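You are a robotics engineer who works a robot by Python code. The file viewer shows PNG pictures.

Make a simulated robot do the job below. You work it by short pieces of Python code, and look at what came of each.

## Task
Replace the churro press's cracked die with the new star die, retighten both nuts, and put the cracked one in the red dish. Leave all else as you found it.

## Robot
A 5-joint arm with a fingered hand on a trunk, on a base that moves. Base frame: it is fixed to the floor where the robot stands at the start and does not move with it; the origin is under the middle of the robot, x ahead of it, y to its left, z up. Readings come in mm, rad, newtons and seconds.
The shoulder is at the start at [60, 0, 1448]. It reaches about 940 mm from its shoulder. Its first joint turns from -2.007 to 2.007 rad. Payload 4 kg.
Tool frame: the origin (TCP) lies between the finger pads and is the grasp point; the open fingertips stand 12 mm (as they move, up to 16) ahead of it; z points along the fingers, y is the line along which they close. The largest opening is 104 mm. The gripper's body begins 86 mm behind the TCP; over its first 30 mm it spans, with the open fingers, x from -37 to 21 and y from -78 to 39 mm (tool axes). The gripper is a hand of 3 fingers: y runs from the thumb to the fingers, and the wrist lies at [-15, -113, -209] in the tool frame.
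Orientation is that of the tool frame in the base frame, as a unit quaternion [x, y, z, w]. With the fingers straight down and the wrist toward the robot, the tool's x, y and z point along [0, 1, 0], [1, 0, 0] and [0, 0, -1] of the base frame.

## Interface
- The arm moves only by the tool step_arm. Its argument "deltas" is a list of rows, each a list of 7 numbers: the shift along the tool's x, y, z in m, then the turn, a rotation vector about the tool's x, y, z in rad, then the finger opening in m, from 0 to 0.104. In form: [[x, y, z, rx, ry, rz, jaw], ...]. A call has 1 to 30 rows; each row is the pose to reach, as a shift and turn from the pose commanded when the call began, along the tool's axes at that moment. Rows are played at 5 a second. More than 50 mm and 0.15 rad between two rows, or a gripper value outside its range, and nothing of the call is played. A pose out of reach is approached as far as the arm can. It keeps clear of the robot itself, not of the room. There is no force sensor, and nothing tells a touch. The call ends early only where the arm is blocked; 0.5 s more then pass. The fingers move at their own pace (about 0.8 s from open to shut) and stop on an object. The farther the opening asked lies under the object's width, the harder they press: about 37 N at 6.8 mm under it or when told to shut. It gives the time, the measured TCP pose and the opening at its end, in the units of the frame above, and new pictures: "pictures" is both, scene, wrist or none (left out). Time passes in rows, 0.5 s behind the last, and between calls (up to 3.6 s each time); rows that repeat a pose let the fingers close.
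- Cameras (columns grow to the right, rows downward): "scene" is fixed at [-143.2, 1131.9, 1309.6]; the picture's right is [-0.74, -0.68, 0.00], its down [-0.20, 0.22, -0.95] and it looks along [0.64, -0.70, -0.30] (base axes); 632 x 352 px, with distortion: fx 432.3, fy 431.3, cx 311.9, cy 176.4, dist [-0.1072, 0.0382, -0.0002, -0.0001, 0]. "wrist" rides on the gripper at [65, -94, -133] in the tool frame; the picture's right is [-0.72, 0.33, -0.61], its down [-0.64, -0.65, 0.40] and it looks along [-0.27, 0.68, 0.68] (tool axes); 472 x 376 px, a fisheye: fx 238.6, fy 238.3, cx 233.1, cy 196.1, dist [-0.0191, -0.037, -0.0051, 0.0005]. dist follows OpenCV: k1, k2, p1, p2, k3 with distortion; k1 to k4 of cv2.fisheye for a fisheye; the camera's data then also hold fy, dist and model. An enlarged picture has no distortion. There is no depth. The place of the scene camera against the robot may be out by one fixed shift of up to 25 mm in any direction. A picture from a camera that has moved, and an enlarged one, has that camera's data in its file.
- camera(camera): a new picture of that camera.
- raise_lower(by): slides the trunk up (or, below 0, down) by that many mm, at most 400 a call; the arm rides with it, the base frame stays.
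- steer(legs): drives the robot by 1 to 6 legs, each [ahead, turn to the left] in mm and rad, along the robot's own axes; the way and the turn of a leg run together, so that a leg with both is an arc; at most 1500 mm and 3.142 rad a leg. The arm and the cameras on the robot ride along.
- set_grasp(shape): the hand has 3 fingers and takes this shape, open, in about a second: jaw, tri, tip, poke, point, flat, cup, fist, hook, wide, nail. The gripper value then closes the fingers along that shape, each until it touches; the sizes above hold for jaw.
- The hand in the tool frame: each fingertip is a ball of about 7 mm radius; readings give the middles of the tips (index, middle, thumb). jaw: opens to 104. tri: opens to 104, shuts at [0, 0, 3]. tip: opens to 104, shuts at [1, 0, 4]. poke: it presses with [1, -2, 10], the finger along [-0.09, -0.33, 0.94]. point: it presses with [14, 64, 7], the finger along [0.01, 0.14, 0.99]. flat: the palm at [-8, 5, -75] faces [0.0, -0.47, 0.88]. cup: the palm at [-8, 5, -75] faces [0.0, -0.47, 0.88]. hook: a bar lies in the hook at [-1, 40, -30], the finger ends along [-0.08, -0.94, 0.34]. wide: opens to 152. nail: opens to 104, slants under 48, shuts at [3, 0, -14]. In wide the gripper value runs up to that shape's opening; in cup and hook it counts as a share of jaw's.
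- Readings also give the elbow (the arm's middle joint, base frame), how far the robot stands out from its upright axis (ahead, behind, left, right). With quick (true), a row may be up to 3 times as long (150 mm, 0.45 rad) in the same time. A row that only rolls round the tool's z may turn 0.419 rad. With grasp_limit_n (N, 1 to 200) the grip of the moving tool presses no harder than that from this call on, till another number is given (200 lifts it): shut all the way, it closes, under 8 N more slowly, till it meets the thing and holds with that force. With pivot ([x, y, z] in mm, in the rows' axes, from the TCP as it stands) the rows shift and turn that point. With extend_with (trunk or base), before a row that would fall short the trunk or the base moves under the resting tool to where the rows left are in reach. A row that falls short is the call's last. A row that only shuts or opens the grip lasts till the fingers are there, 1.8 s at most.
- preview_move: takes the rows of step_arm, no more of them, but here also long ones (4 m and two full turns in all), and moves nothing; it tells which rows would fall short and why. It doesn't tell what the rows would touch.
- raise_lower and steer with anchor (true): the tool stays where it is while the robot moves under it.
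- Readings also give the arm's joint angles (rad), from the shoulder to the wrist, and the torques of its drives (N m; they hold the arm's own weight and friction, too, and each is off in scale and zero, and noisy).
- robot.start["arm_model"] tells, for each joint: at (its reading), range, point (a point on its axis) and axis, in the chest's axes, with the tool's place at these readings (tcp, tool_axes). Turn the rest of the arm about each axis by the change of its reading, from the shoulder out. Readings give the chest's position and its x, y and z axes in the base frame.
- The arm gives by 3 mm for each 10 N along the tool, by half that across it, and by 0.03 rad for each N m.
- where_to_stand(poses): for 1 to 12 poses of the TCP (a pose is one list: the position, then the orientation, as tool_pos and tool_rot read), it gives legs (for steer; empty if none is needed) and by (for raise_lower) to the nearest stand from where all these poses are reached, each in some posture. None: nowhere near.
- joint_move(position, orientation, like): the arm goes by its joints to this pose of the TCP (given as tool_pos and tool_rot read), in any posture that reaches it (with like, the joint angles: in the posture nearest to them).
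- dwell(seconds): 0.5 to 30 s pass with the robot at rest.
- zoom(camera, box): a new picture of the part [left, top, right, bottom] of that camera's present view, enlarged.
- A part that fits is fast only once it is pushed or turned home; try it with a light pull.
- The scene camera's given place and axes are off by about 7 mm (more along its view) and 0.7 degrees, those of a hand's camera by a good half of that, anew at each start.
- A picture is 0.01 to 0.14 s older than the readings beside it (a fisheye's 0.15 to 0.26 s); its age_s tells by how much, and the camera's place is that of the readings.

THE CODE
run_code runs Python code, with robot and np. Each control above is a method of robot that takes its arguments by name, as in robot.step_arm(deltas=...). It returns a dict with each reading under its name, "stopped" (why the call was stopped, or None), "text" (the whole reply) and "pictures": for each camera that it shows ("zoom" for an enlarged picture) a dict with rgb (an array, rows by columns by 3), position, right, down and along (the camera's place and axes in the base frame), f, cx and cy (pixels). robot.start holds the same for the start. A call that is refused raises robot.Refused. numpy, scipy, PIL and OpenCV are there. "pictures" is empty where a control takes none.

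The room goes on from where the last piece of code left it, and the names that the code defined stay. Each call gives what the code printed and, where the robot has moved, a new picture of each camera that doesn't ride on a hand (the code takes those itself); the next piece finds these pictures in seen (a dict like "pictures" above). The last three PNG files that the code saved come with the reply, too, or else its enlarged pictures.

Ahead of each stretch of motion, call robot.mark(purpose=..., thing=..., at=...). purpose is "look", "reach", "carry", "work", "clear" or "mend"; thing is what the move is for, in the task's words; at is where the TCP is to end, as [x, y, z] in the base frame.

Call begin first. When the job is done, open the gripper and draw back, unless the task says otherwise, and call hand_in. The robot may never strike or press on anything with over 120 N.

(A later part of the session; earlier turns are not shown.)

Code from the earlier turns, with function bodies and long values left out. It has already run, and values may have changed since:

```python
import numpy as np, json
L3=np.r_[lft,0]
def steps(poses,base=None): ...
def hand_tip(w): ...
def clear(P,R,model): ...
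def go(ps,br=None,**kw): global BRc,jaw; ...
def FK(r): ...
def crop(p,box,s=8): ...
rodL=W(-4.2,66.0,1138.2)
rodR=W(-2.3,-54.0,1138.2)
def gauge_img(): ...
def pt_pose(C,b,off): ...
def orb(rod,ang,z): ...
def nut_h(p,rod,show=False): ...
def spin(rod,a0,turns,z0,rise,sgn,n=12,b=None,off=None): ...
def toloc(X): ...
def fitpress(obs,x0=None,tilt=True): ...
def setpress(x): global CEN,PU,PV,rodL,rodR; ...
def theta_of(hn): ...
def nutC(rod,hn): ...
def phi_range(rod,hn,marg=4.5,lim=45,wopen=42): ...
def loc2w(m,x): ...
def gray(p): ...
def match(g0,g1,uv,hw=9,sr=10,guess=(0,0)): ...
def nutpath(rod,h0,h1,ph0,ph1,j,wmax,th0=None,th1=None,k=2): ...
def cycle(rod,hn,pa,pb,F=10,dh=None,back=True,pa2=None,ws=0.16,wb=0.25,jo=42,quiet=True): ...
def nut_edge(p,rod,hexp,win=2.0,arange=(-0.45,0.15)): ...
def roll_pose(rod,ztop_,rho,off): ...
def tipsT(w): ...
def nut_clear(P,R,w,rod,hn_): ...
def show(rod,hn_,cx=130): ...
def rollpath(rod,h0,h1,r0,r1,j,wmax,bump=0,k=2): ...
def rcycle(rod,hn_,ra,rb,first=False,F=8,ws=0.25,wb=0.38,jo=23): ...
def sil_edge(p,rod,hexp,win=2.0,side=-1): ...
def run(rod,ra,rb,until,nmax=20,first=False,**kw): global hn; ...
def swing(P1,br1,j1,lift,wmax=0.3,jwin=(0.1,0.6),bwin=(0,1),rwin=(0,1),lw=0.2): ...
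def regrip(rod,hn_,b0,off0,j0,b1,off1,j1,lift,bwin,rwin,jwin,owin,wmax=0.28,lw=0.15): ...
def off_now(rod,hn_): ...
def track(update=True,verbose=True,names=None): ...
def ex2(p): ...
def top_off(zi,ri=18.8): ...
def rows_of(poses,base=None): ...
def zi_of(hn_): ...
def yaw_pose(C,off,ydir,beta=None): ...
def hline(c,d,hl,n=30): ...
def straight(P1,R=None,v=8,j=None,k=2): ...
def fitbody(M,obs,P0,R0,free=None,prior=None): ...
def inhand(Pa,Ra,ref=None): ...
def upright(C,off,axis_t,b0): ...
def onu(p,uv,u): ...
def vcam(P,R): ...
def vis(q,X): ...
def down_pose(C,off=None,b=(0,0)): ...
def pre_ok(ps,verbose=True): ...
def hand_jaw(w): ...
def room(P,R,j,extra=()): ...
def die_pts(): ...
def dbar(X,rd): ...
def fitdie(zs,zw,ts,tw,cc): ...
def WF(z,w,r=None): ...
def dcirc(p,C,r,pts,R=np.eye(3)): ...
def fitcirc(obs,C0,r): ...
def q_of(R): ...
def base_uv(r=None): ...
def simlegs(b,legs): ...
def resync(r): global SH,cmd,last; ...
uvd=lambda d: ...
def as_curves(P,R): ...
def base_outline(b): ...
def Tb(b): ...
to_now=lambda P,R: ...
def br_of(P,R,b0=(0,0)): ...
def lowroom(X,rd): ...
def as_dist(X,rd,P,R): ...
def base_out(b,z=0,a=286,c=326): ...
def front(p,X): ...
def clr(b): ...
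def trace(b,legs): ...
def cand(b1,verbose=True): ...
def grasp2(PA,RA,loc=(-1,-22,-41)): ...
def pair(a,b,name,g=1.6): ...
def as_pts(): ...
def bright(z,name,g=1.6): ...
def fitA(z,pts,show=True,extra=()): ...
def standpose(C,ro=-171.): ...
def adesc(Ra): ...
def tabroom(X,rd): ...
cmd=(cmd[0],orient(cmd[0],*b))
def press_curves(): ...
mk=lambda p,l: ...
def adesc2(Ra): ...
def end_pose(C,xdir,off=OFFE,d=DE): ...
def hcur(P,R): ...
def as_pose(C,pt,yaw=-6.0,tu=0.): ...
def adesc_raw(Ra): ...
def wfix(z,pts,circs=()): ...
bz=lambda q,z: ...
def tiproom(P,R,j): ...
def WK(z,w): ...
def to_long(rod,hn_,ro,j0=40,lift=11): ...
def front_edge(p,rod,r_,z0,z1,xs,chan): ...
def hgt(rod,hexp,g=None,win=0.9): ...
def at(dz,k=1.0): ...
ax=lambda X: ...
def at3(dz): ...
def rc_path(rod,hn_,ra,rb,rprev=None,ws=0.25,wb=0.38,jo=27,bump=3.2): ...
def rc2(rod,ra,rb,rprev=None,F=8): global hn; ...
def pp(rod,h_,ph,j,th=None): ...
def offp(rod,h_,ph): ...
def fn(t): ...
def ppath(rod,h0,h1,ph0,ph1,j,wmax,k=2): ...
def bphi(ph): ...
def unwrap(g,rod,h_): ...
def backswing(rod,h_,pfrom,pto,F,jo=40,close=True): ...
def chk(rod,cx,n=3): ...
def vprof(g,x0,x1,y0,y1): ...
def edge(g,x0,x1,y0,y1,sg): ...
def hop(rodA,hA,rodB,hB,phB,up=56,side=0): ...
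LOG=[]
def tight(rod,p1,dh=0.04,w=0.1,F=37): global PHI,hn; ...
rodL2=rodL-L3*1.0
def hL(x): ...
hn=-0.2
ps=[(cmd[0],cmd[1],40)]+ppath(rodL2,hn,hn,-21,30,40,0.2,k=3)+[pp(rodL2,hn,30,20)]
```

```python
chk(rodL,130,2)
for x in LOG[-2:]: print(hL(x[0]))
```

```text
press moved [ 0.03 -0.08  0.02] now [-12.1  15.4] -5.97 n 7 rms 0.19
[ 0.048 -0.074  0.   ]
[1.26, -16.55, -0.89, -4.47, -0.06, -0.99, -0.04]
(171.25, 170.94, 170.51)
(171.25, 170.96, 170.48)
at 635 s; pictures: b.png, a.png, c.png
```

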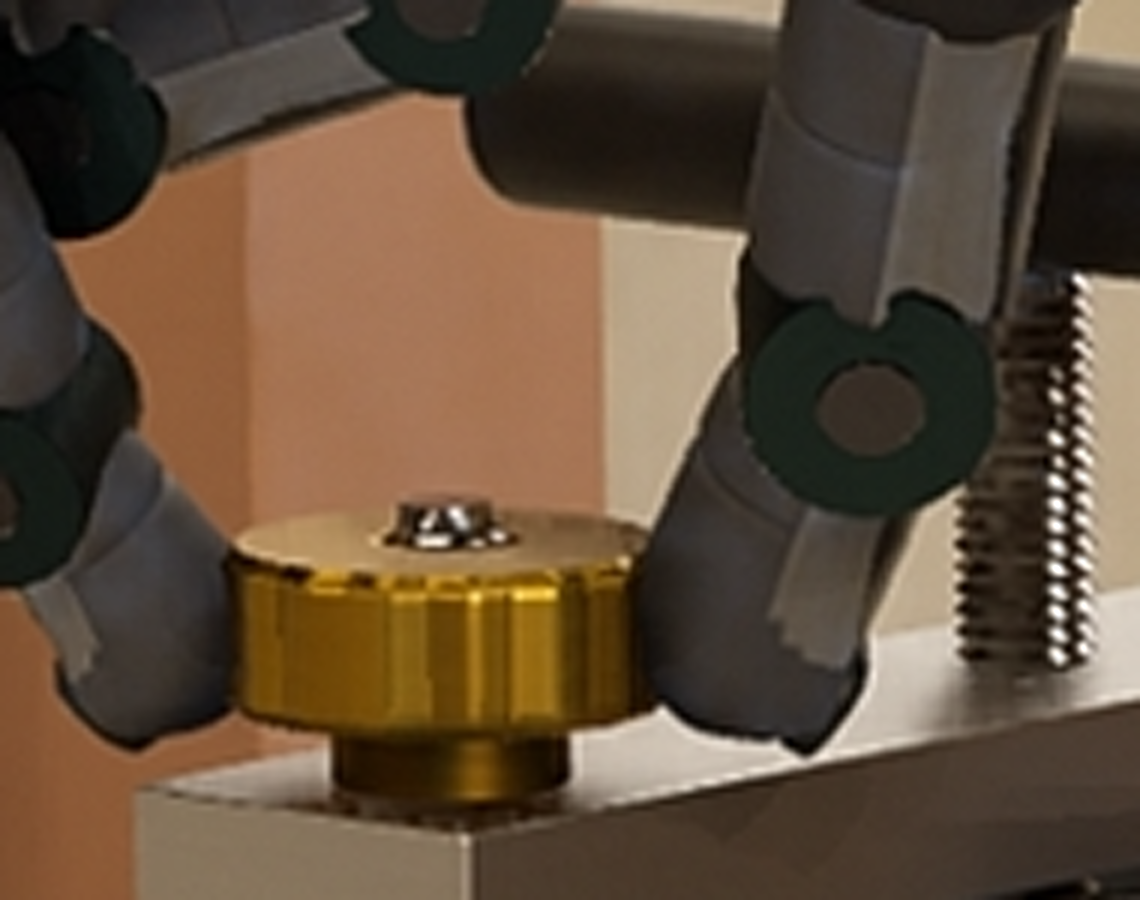

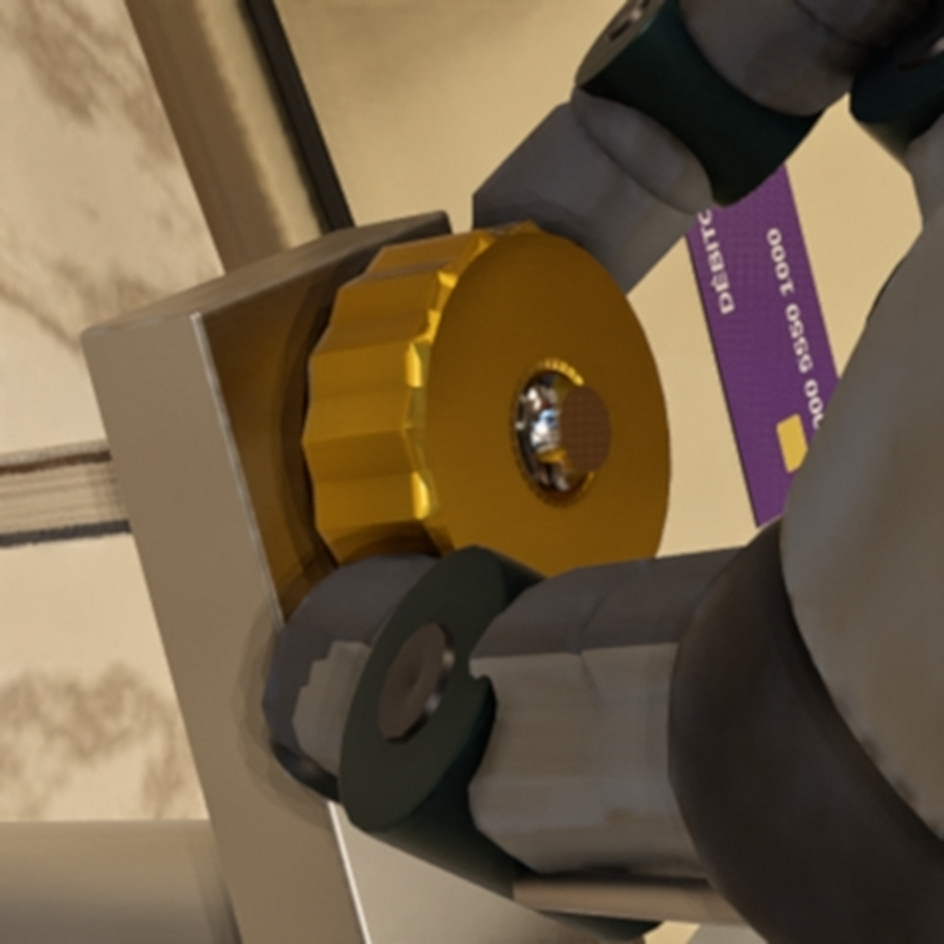

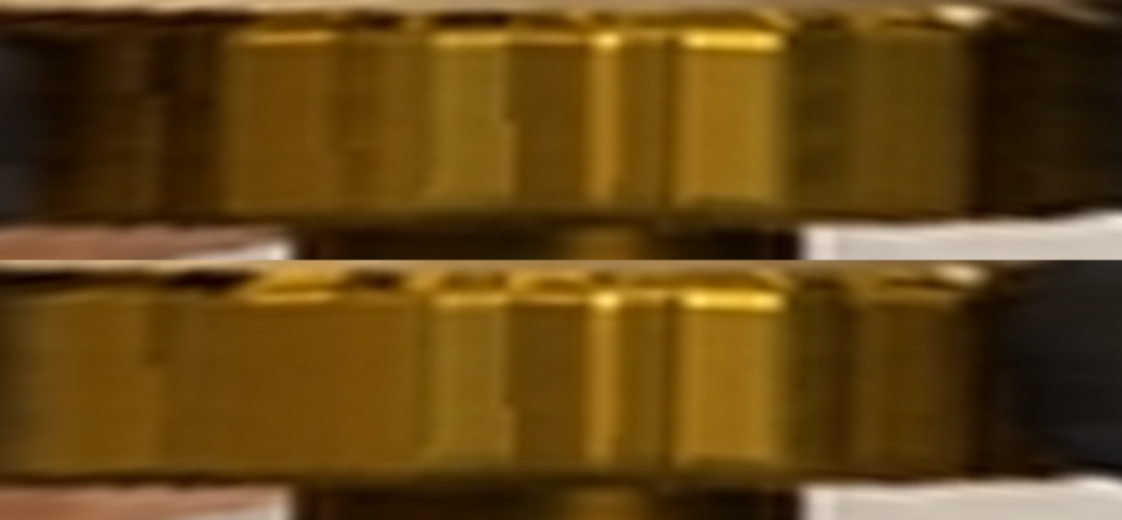

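```python
r=tight(rodL2,2,dh=0.02,w=0.08,F=37)
```

```text
t 636.8 uvz [  -4.6   75.6 1133.1] err uvz [-0.3  1.1 -0.1] [0.001 0.002 0.   ] w 22.6 tq [  1.85 -16.45  -4.37  -0.72  -0.07] tips [[-0.3, 17.4, 4.4], [-8.8, -2.2, -59.4], [-0.1, -20.6, 2.4]]
at 637 s; pictures: scene
```

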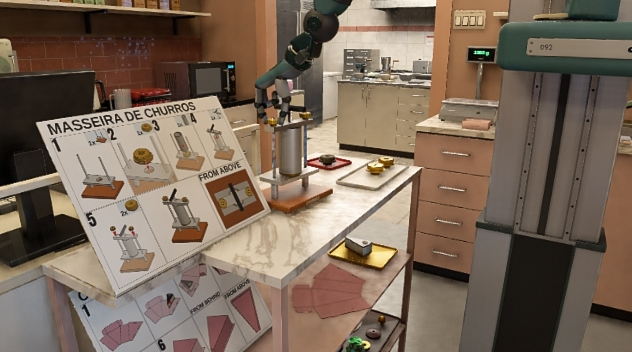

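```python
chk(rodL,130,2)
for x in LOG[-2:]: print(hL(x[0]))
```

```text
press moved [ 0.03 -0.08  0.01] now [-12.1  15.4] -5.98 n 7 rms 0.18
[ 0.048 -0.075  0.   ]
[1.85, -16.45, -0.87, -4.37, 0.01, -0.72, -0.07]
(171.25, 170.96, 170.48)
(171.38, 170.97, 170.54)
at 637 s; pictures: b.png, a.png, c.png
```

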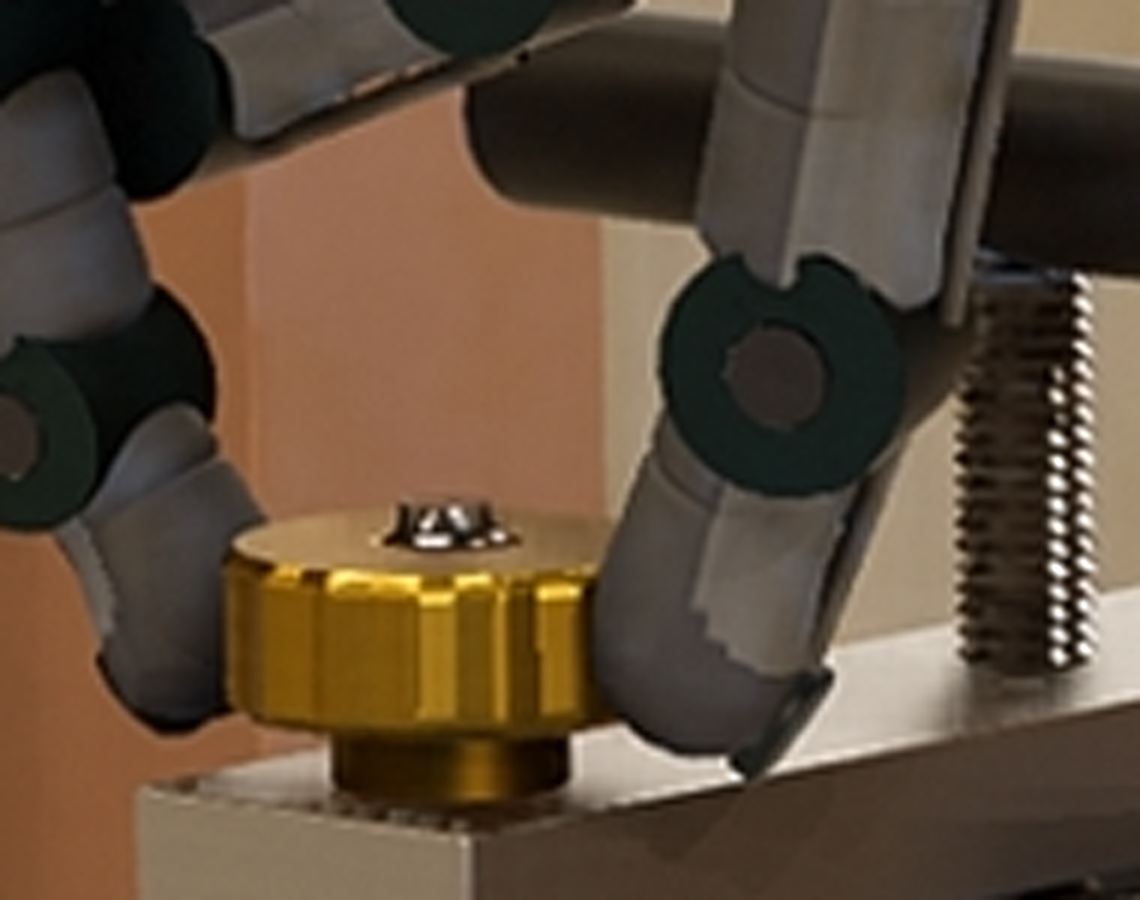

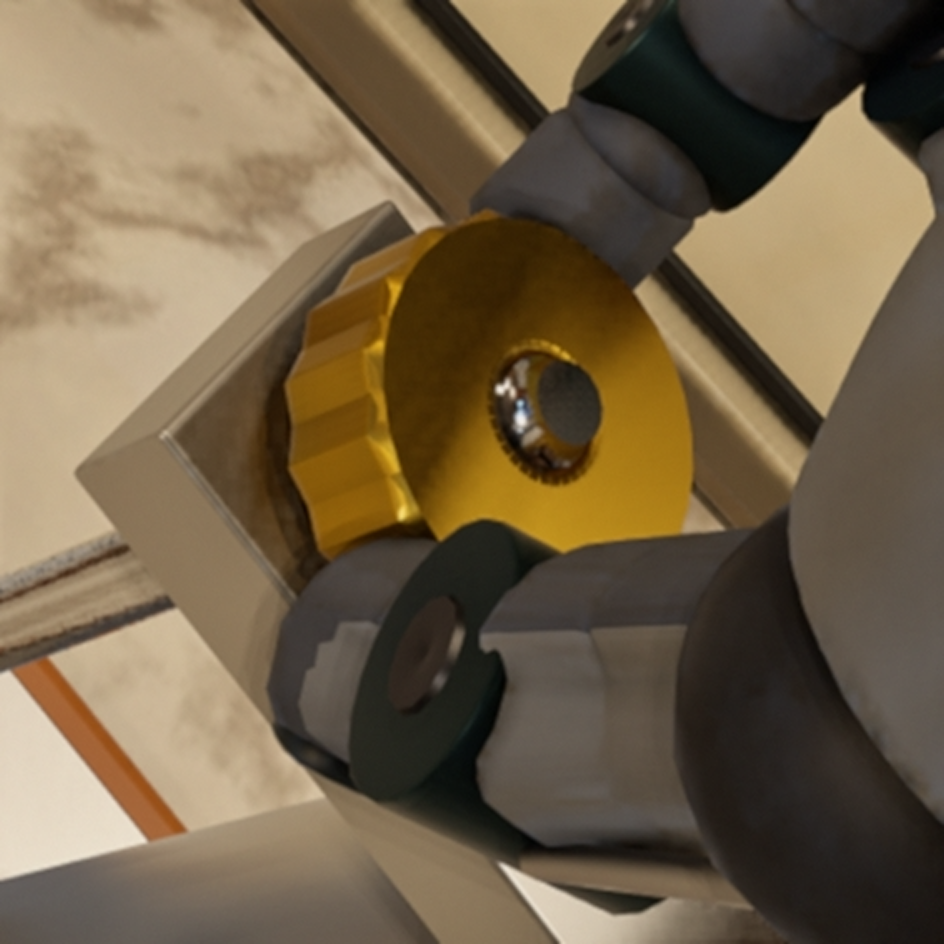

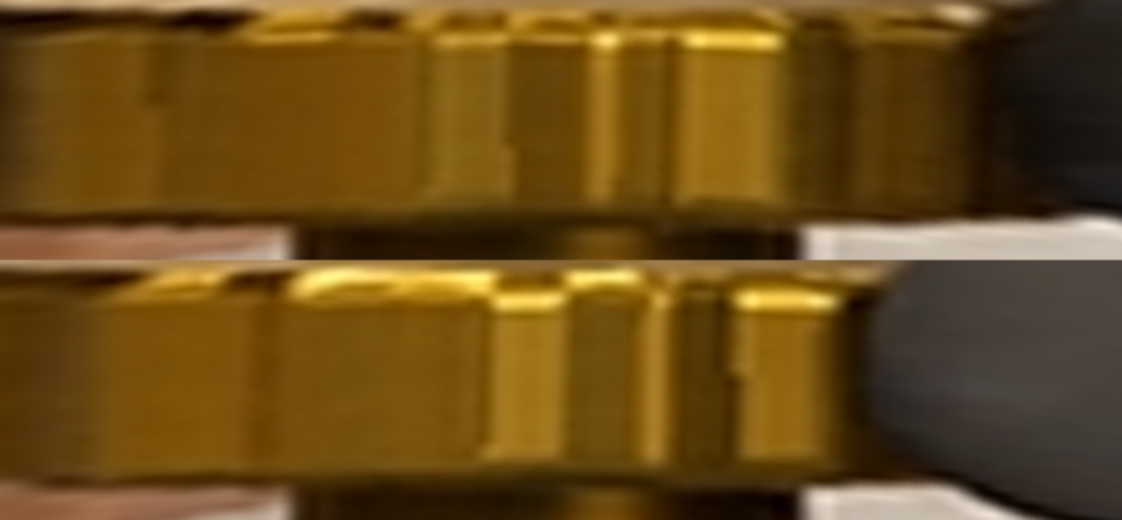

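```python
r=tight(rodL2,-10,dh=0.03,w=0.08,F=37)
```

```text
t 638.2 uvz [  -3.7   75.4 1133.7] err uvz [0.7 2.1 0.7] [ 0.001 -0.004  0.004] w 22.7 tq [  1.7  -16.85  -4.29  -0.85   0.05] tips [[2.0, 18.0, 4.0], [-8.8, -2.2, -59.4], [-1.3, -19.6, 3.1]]
at 638 s; pictures: scene
```

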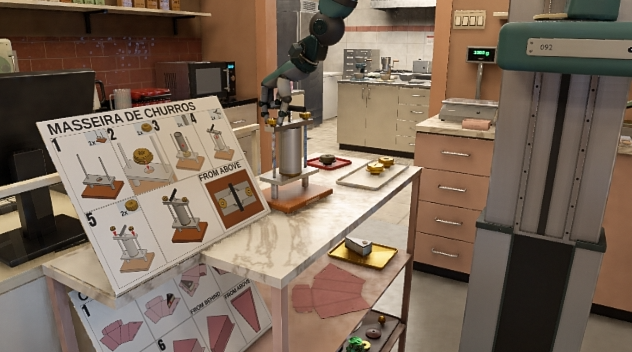

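```python
chk(rodL,130,3)
for x in LOG[-2:]: print(hL(x[0]))
```

```text
press moved [ 0.06 -0.14  0.  ] now [-12.1  15.3] -5.99 n 7 rms 0.16
[ 0.09 -0.12  0.  ]
[1.7, -16.85, -0.88, -4.29, -0.02, -0.85, 0.05]
(171.38, 170.97, 170.54)
(171.46, 171.04, 170.5)
at 638 s; pictures: b.png, a.png, c.png
```

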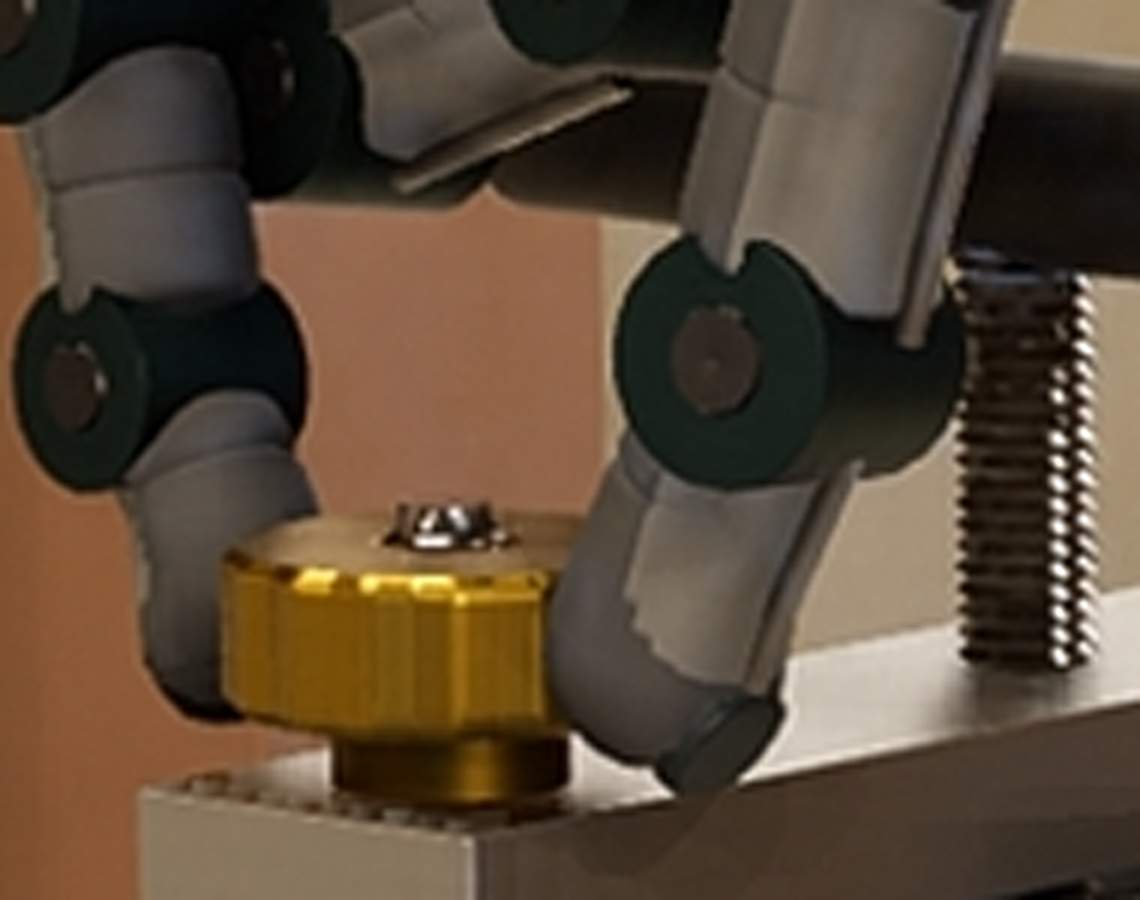

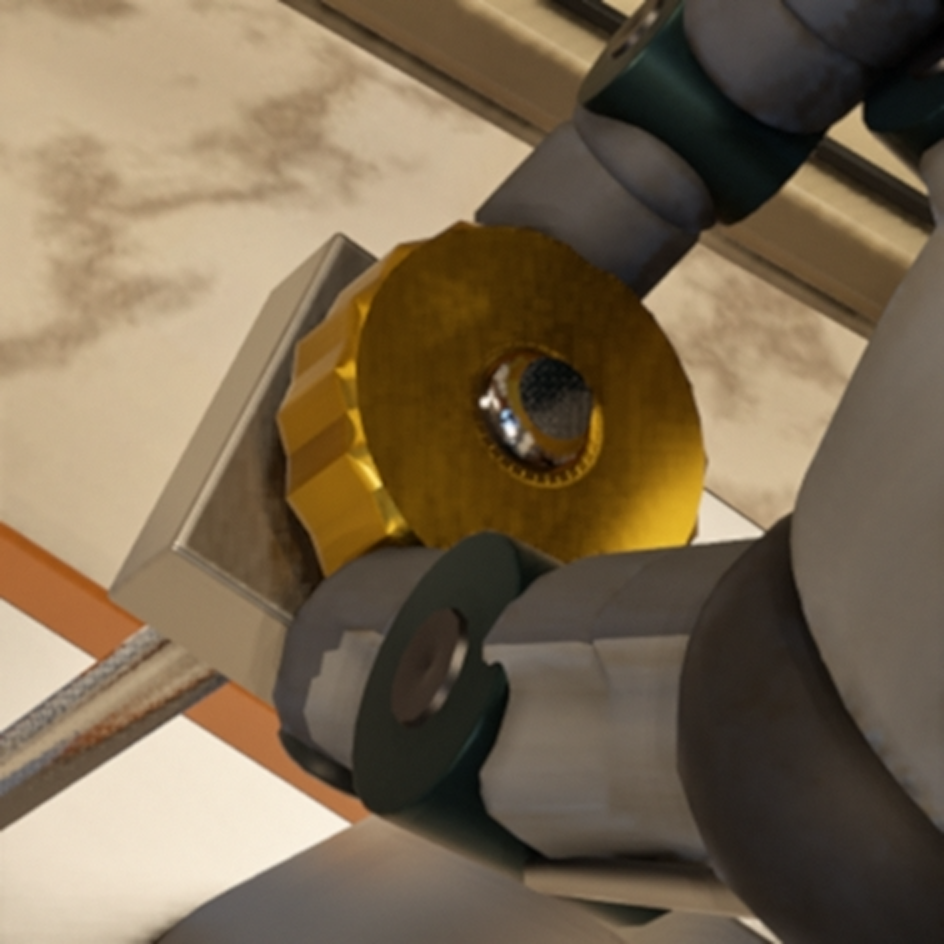

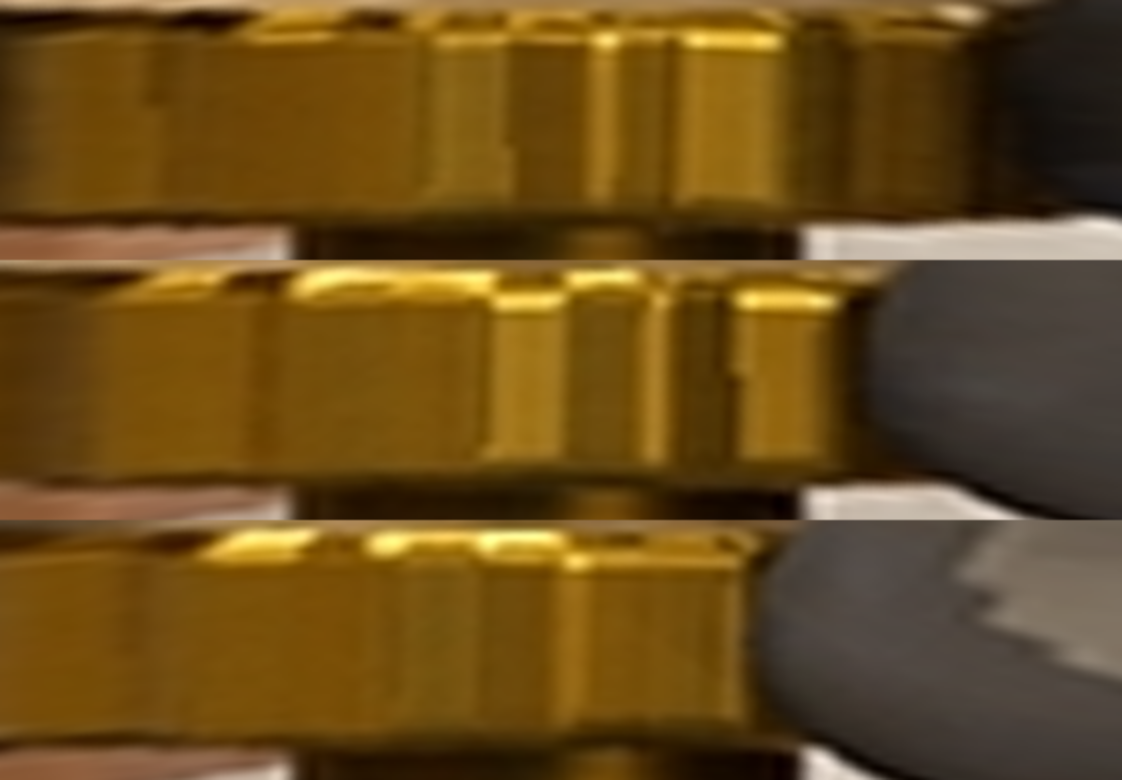

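```python
LOGL=list(LOG);LOG=[]
rodR2=rodR-L3*0.7
hn=-0.05
ps,b1_=hop(rodL,0,rodR2,hn,19,up=60)
cl=np.array([np.r_[nut_clear(P,R,j,rodR,0),nut_clear(P,R,j,rodL,0),clear(P,R,hand_tip(j))] for P,R,j in ps]);print(len(ps),cl.min(0),steps(ps,cmd).max(0))
if cl.min()>2.5 and cl[:,3].min()>6 and pre_ok(ps):
    robot.mark(purpose='reach',thing='right nut',at=ps[-1][0].round(1).tolist())
    r=go([(cmd[0],cmd[1],40)]+ps+[pp(rodR2,hn,19,20)],b1_,grasp_limit_n=18);PHI=19
else:
    print(cl)
```

```text
14 [ 4.   3.7  6.2 12.4 28.5 71.7] [25.903  0.125]
t 643.4 uvz [ -15.9  -43.1 1132.3] err uvz [ 1.4  0.1 -0.9] [ 0.001  0.005 -0.001] w 26.9 tq [  0.76 -16.81  -4.51  -1.09  -0.05] tips [[1.1, 18.9, 2.3], [-9.4, -3.4, -52.0], [1.2, -18.8, 3.4]]
at 643 s; pictures: scene
```

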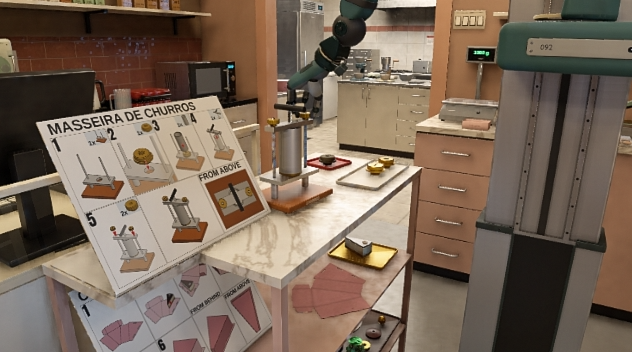

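```python
chk(rodR,290,1)
def hR(x): return edge(x,402,410,95,104,1),edge(x,360,368,127,137,1),edge(x,420,432,166,176,1),edge(x,156,162,174,184,1)
print(hR(LOG[-1][0]),hL(LOG[-1][0]))
```

```text
press moved [ 0.07 -0.09 -0.03] now [-12.1  15.4] -6.02 n 6 rms 0.13
[ 0.082 -0.072 -0.001]
[0.76, -16.81, -1.01, -4.51, -0.02, -1.09, -0.05]
(100.35, 132.82, 170.39, 179.41) (171.56, 171.1, 170.39)
at 643 s; pictures: b.png, a.png, c.png
```

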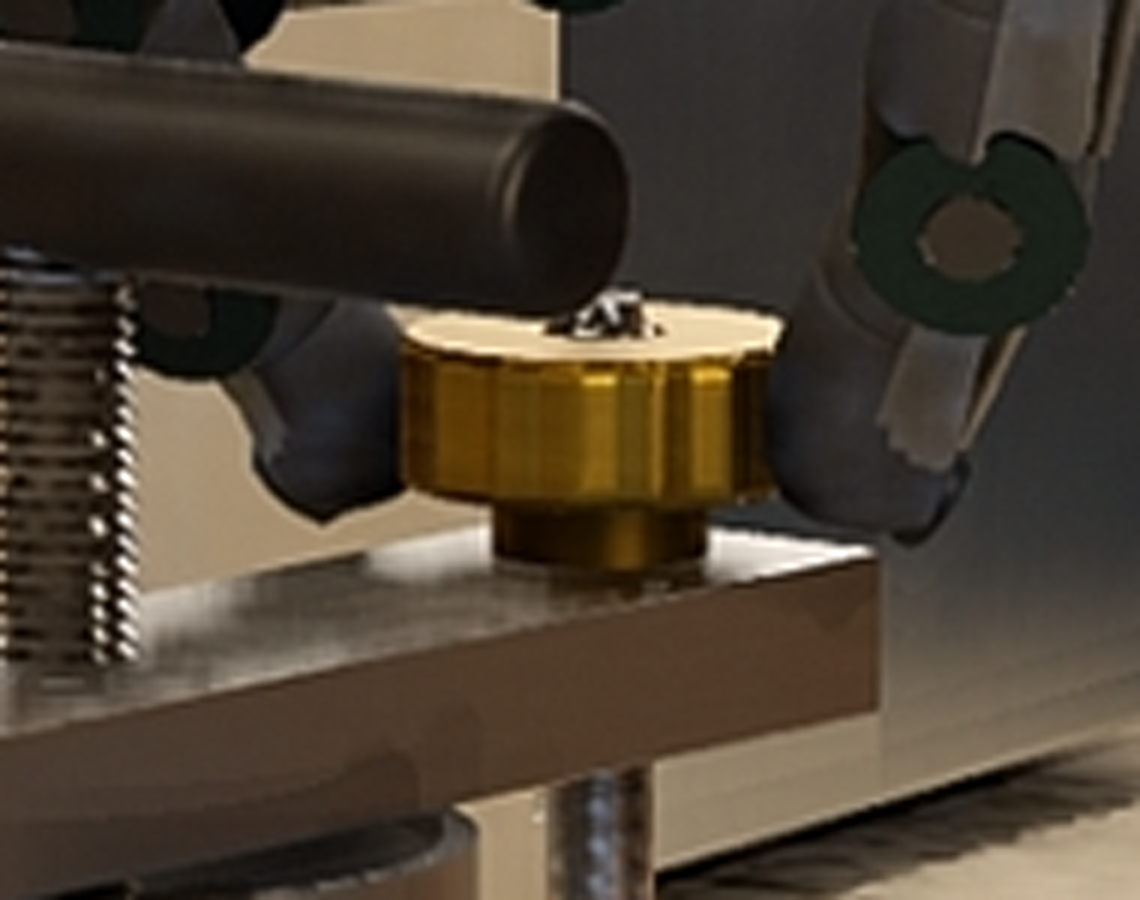

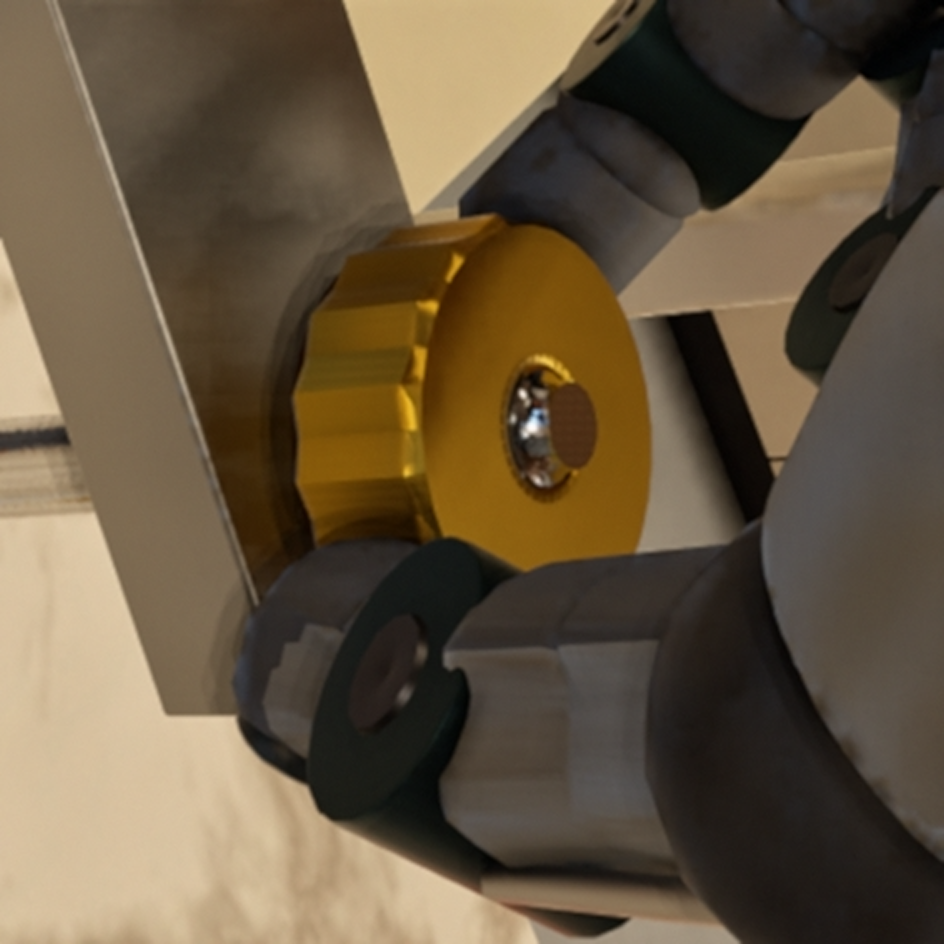

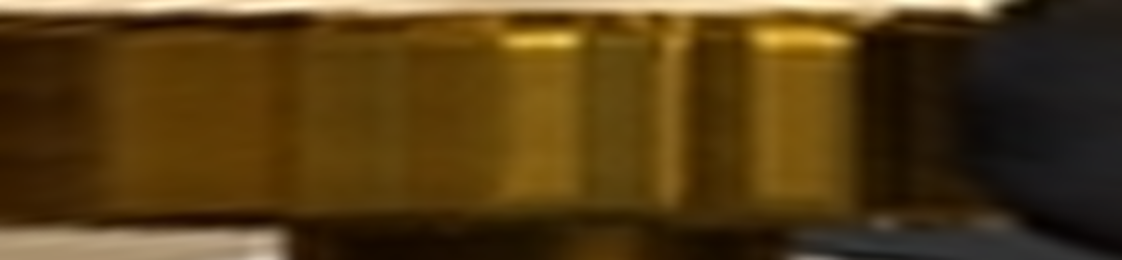

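```python
robot.mark(purpose='work',thing='right nut',at=pp(rodR2,-0.2,-35,0)[0].round(1).tolist())
r=tight(rodR2,-5,dh=0.08,w=0.09,F=37)
```

```text
t 645.5 uvz [ -15.2  -43.9 1133.1] err uvz [ 1.7  1.7 -0.1] [0.002 0.002 0.   ] w 22.0 tq [  1.67 -17.11  -4.07  -1.08   0.06] tips [[1.2, 18.1, 4.0], [-8.7, -2.1, -59.0], [-0.9, -18.5, 3.0]]
at 645 s; pictures: scene
```

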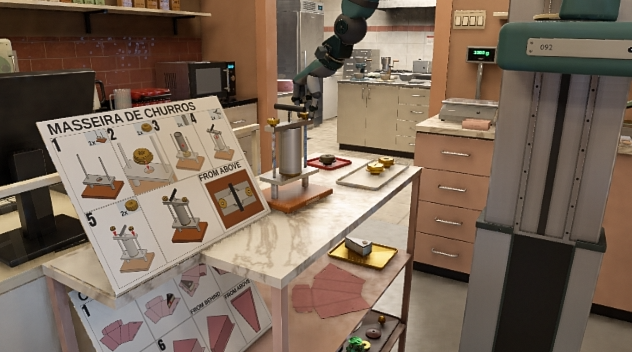

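```python
chk(rodR,290,2)
print(hR(LOG[-1][0]),hL(LOG[-1][0]))
```

```text
press moved [ 0.02 -0.03 -0.02] now [-12.1  15.5] -6.01 n 7 rms 0.27
[ 0.025 -0.023 -0.   ]
[1.67, -17.11, -1.01, -4.07, 0.0, -1.08, 0.06]
(100.51, 133.04, 170.65, 179.5) (171.57, 171.13, 170.65)
at 645 s; pictures: b.png, a.png, c.png
```

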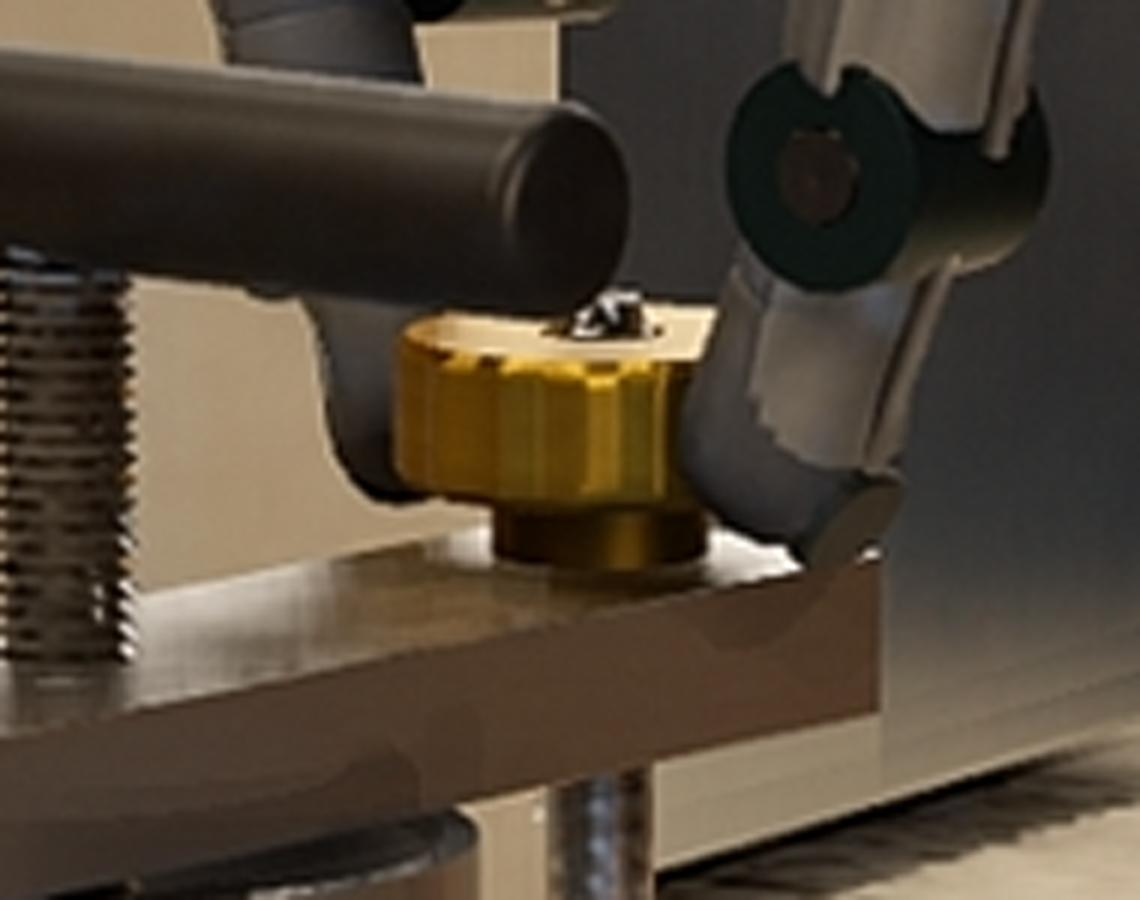

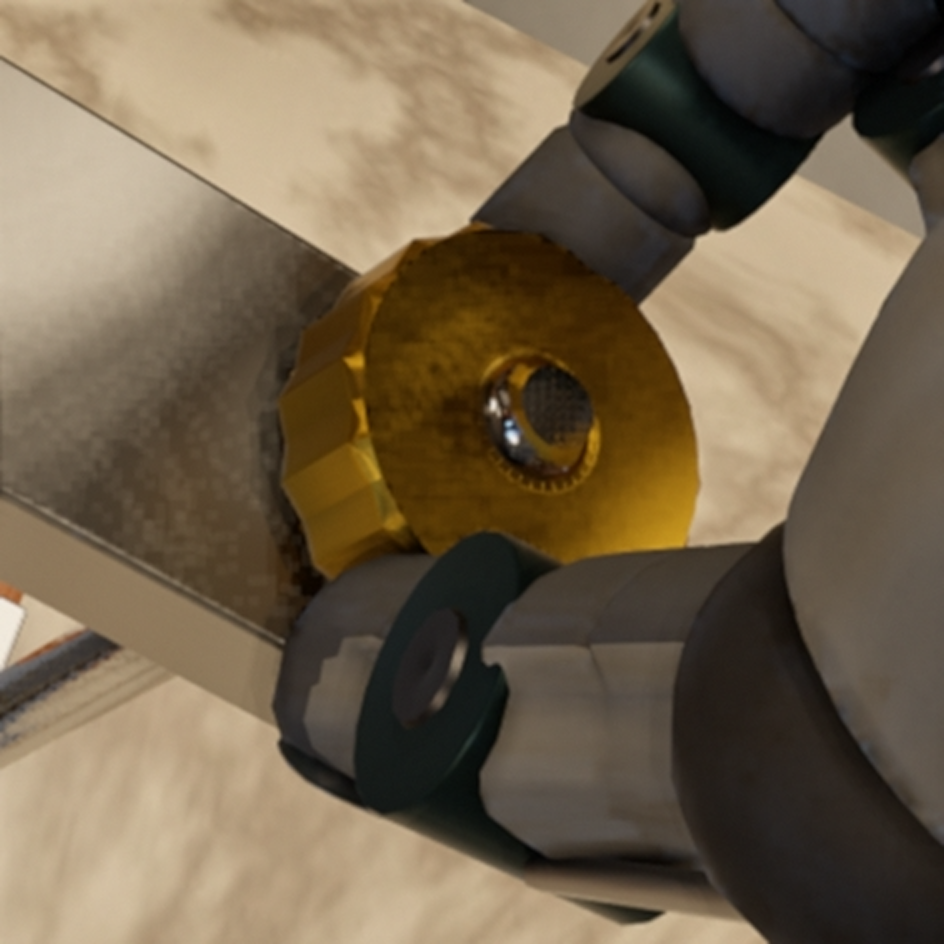

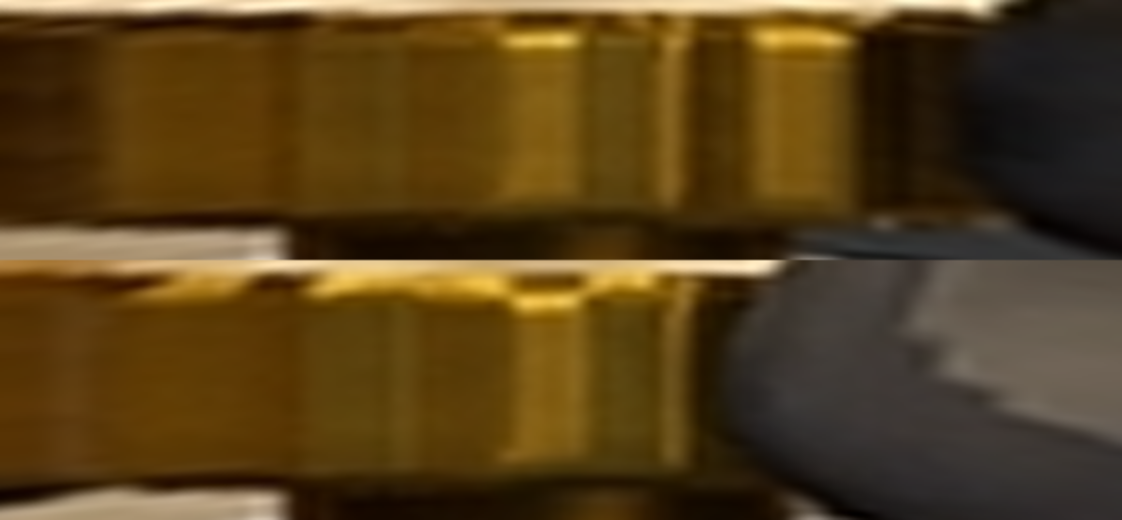

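```python
r=tight(rodR2,-35,dh=0.06,w=0.09,F=37)
```

```text
t 648.3 uvz [ -16.8  -44.6 1132.4] err uvz [ 2.   2.9 -0.2] [-0.005  0.001  0.009] w 22.6 tq [  3.51 -15.38  -2.9   -1.02  -0.04] tips [[0.0, 17.9, 4.0], [-8.7, -2.1, -59.0], [-0.3, -18.5, 2.7]]
at 648 s; pictures: scene
```

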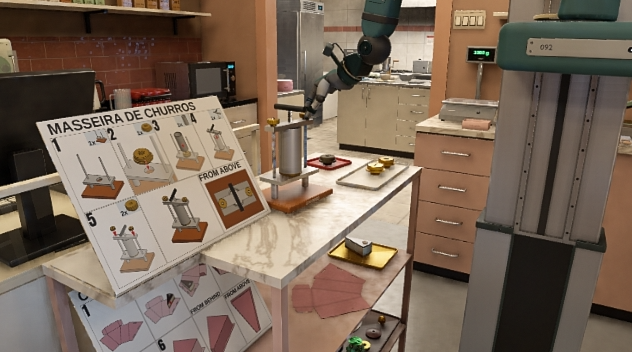

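```python
chk(rodR,290,3)
print(hR(LOG[-1][0]),hL(LOG[-1][0]))
```

```text
press moved [ 0.02 -0.07 -0.02] now [-12.1  15.4] -6.01 n 7 rms 0.2
[ 0.037 -0.068 -0.   ]
[3.51, -15.38, -0.87, -2.9, -0.02, -1.02, -0.04]
(96.81, 133.1, 170.82, 179.4) (171.53, 171.1, 170.82)
at 648 s; pictures: b.png, a.png, c.png
```

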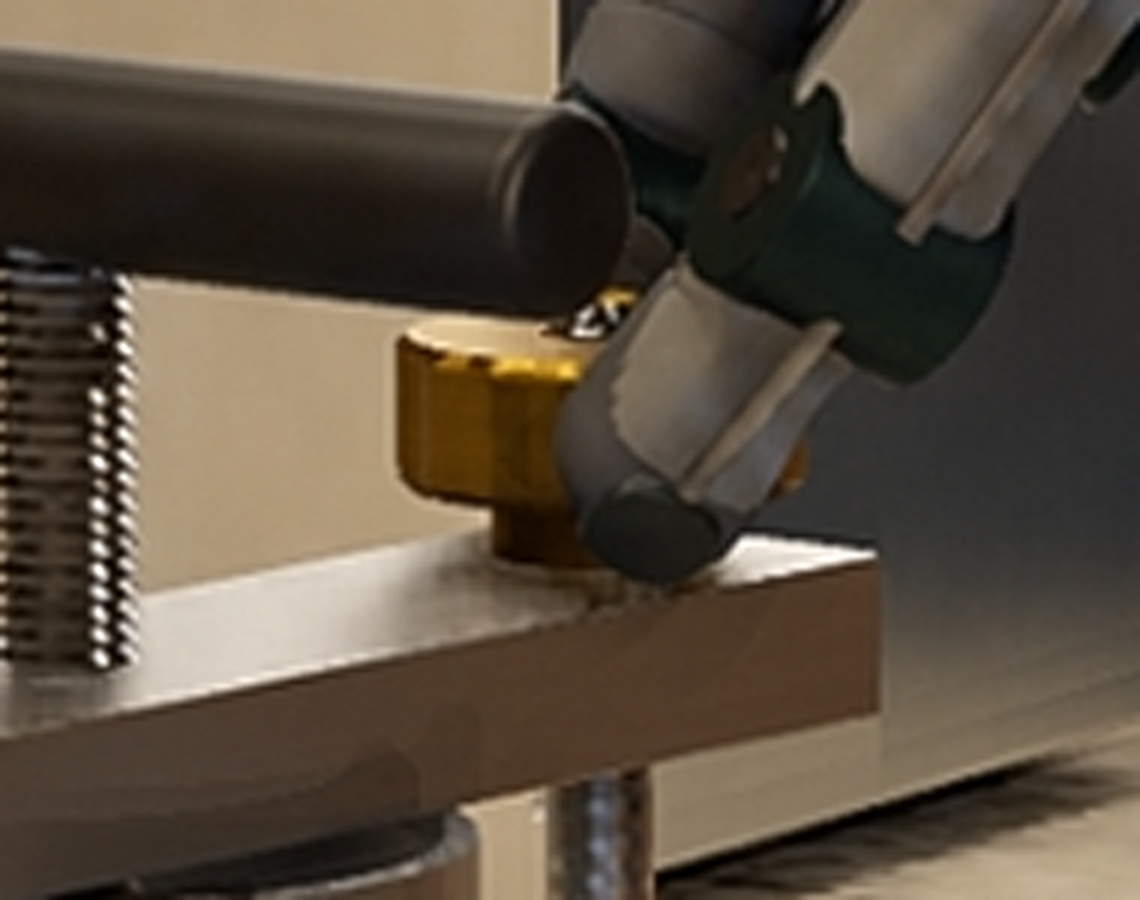

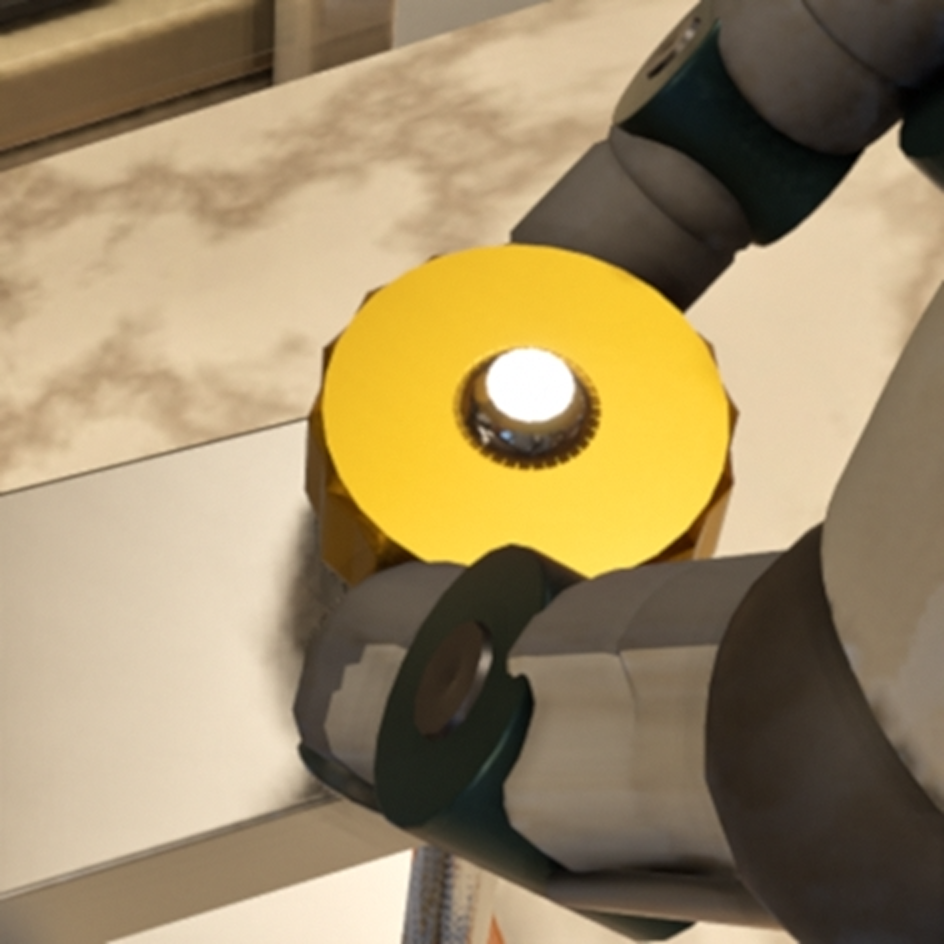

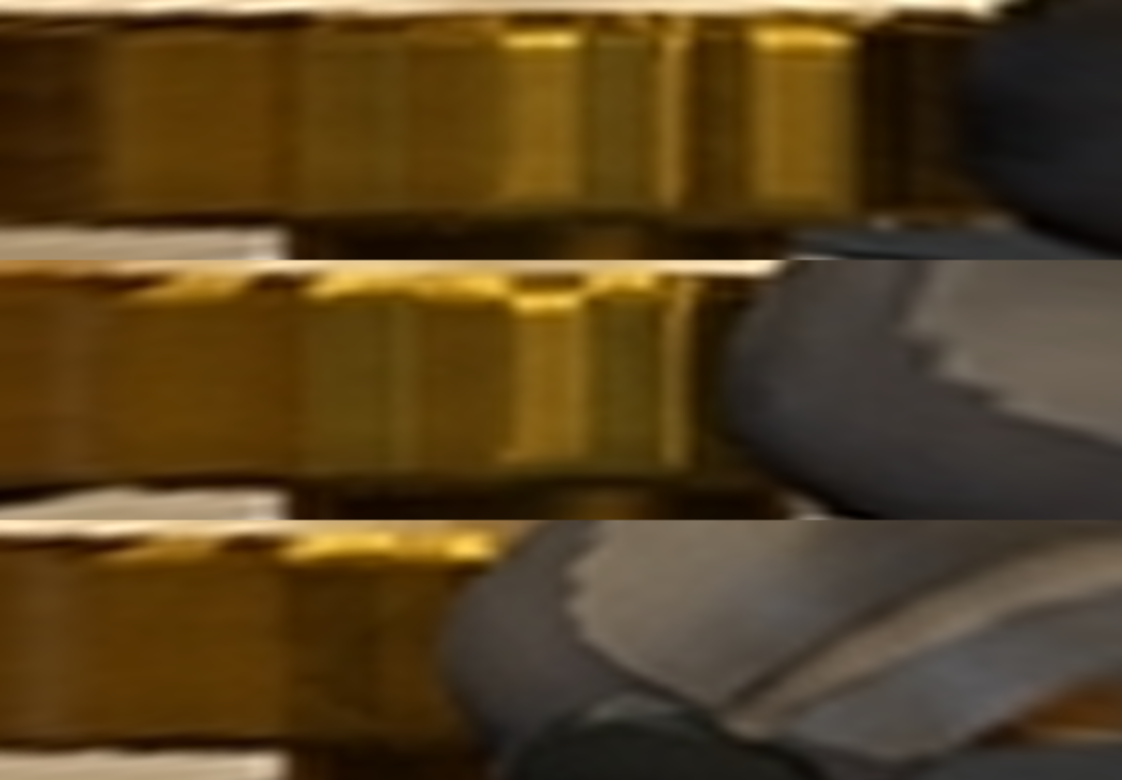

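```python
hn=-0.18
ps=[(cmd[0],cmd[1],40)]+ppath(rodR2,hn,hn,-35,19,40,0.2,k=3)+[pp(rodR2,hn,19,20)]
r=go(ps,bphi(19),quick=True,grasp_limit_n=18);PHI=19
```

```text
t 653.0 uvz [ -15.8  -43.4 1132.2] err uvz [ 1.5 -0.2 -0.8] [ 0.002  0.005 -0.001] w 25.9 tq [ -1.27 -16.05  -3.8   -0.84   0.11] tips [[0.1, 18.7, 3.5], [-8.4, -2.8, -57.7], [1.8, -19.7, 1.6]]
at 653 s; pictures: scene
```

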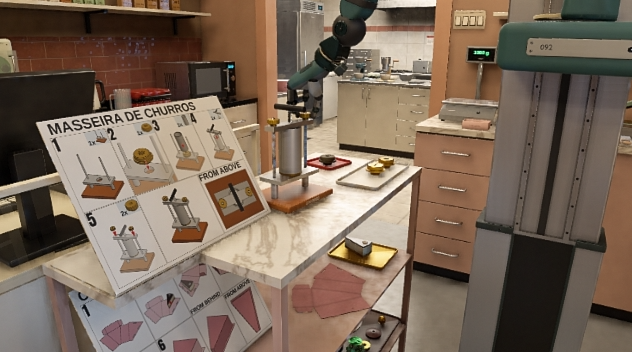

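```python
chk(rodR,290,2)
print(hR(LOG[-1][0]),hL(LOG[-1][0]))
```

```text
press moved [ 0.02 -0.04 -0.01] now [-12.1  15.4] -6.0 n 7 rms 0.23
[ 0.032 -0.033 -0.   ]
[-1.27, -16.05, -0.99, -3.8, -0.06, -0.84, 0.11]
(100.68, 133.05, 170.7, 179.35) (171.51, 171.05, 170.7)
at 653 s; pictures: b.png, a.png, c.png
```

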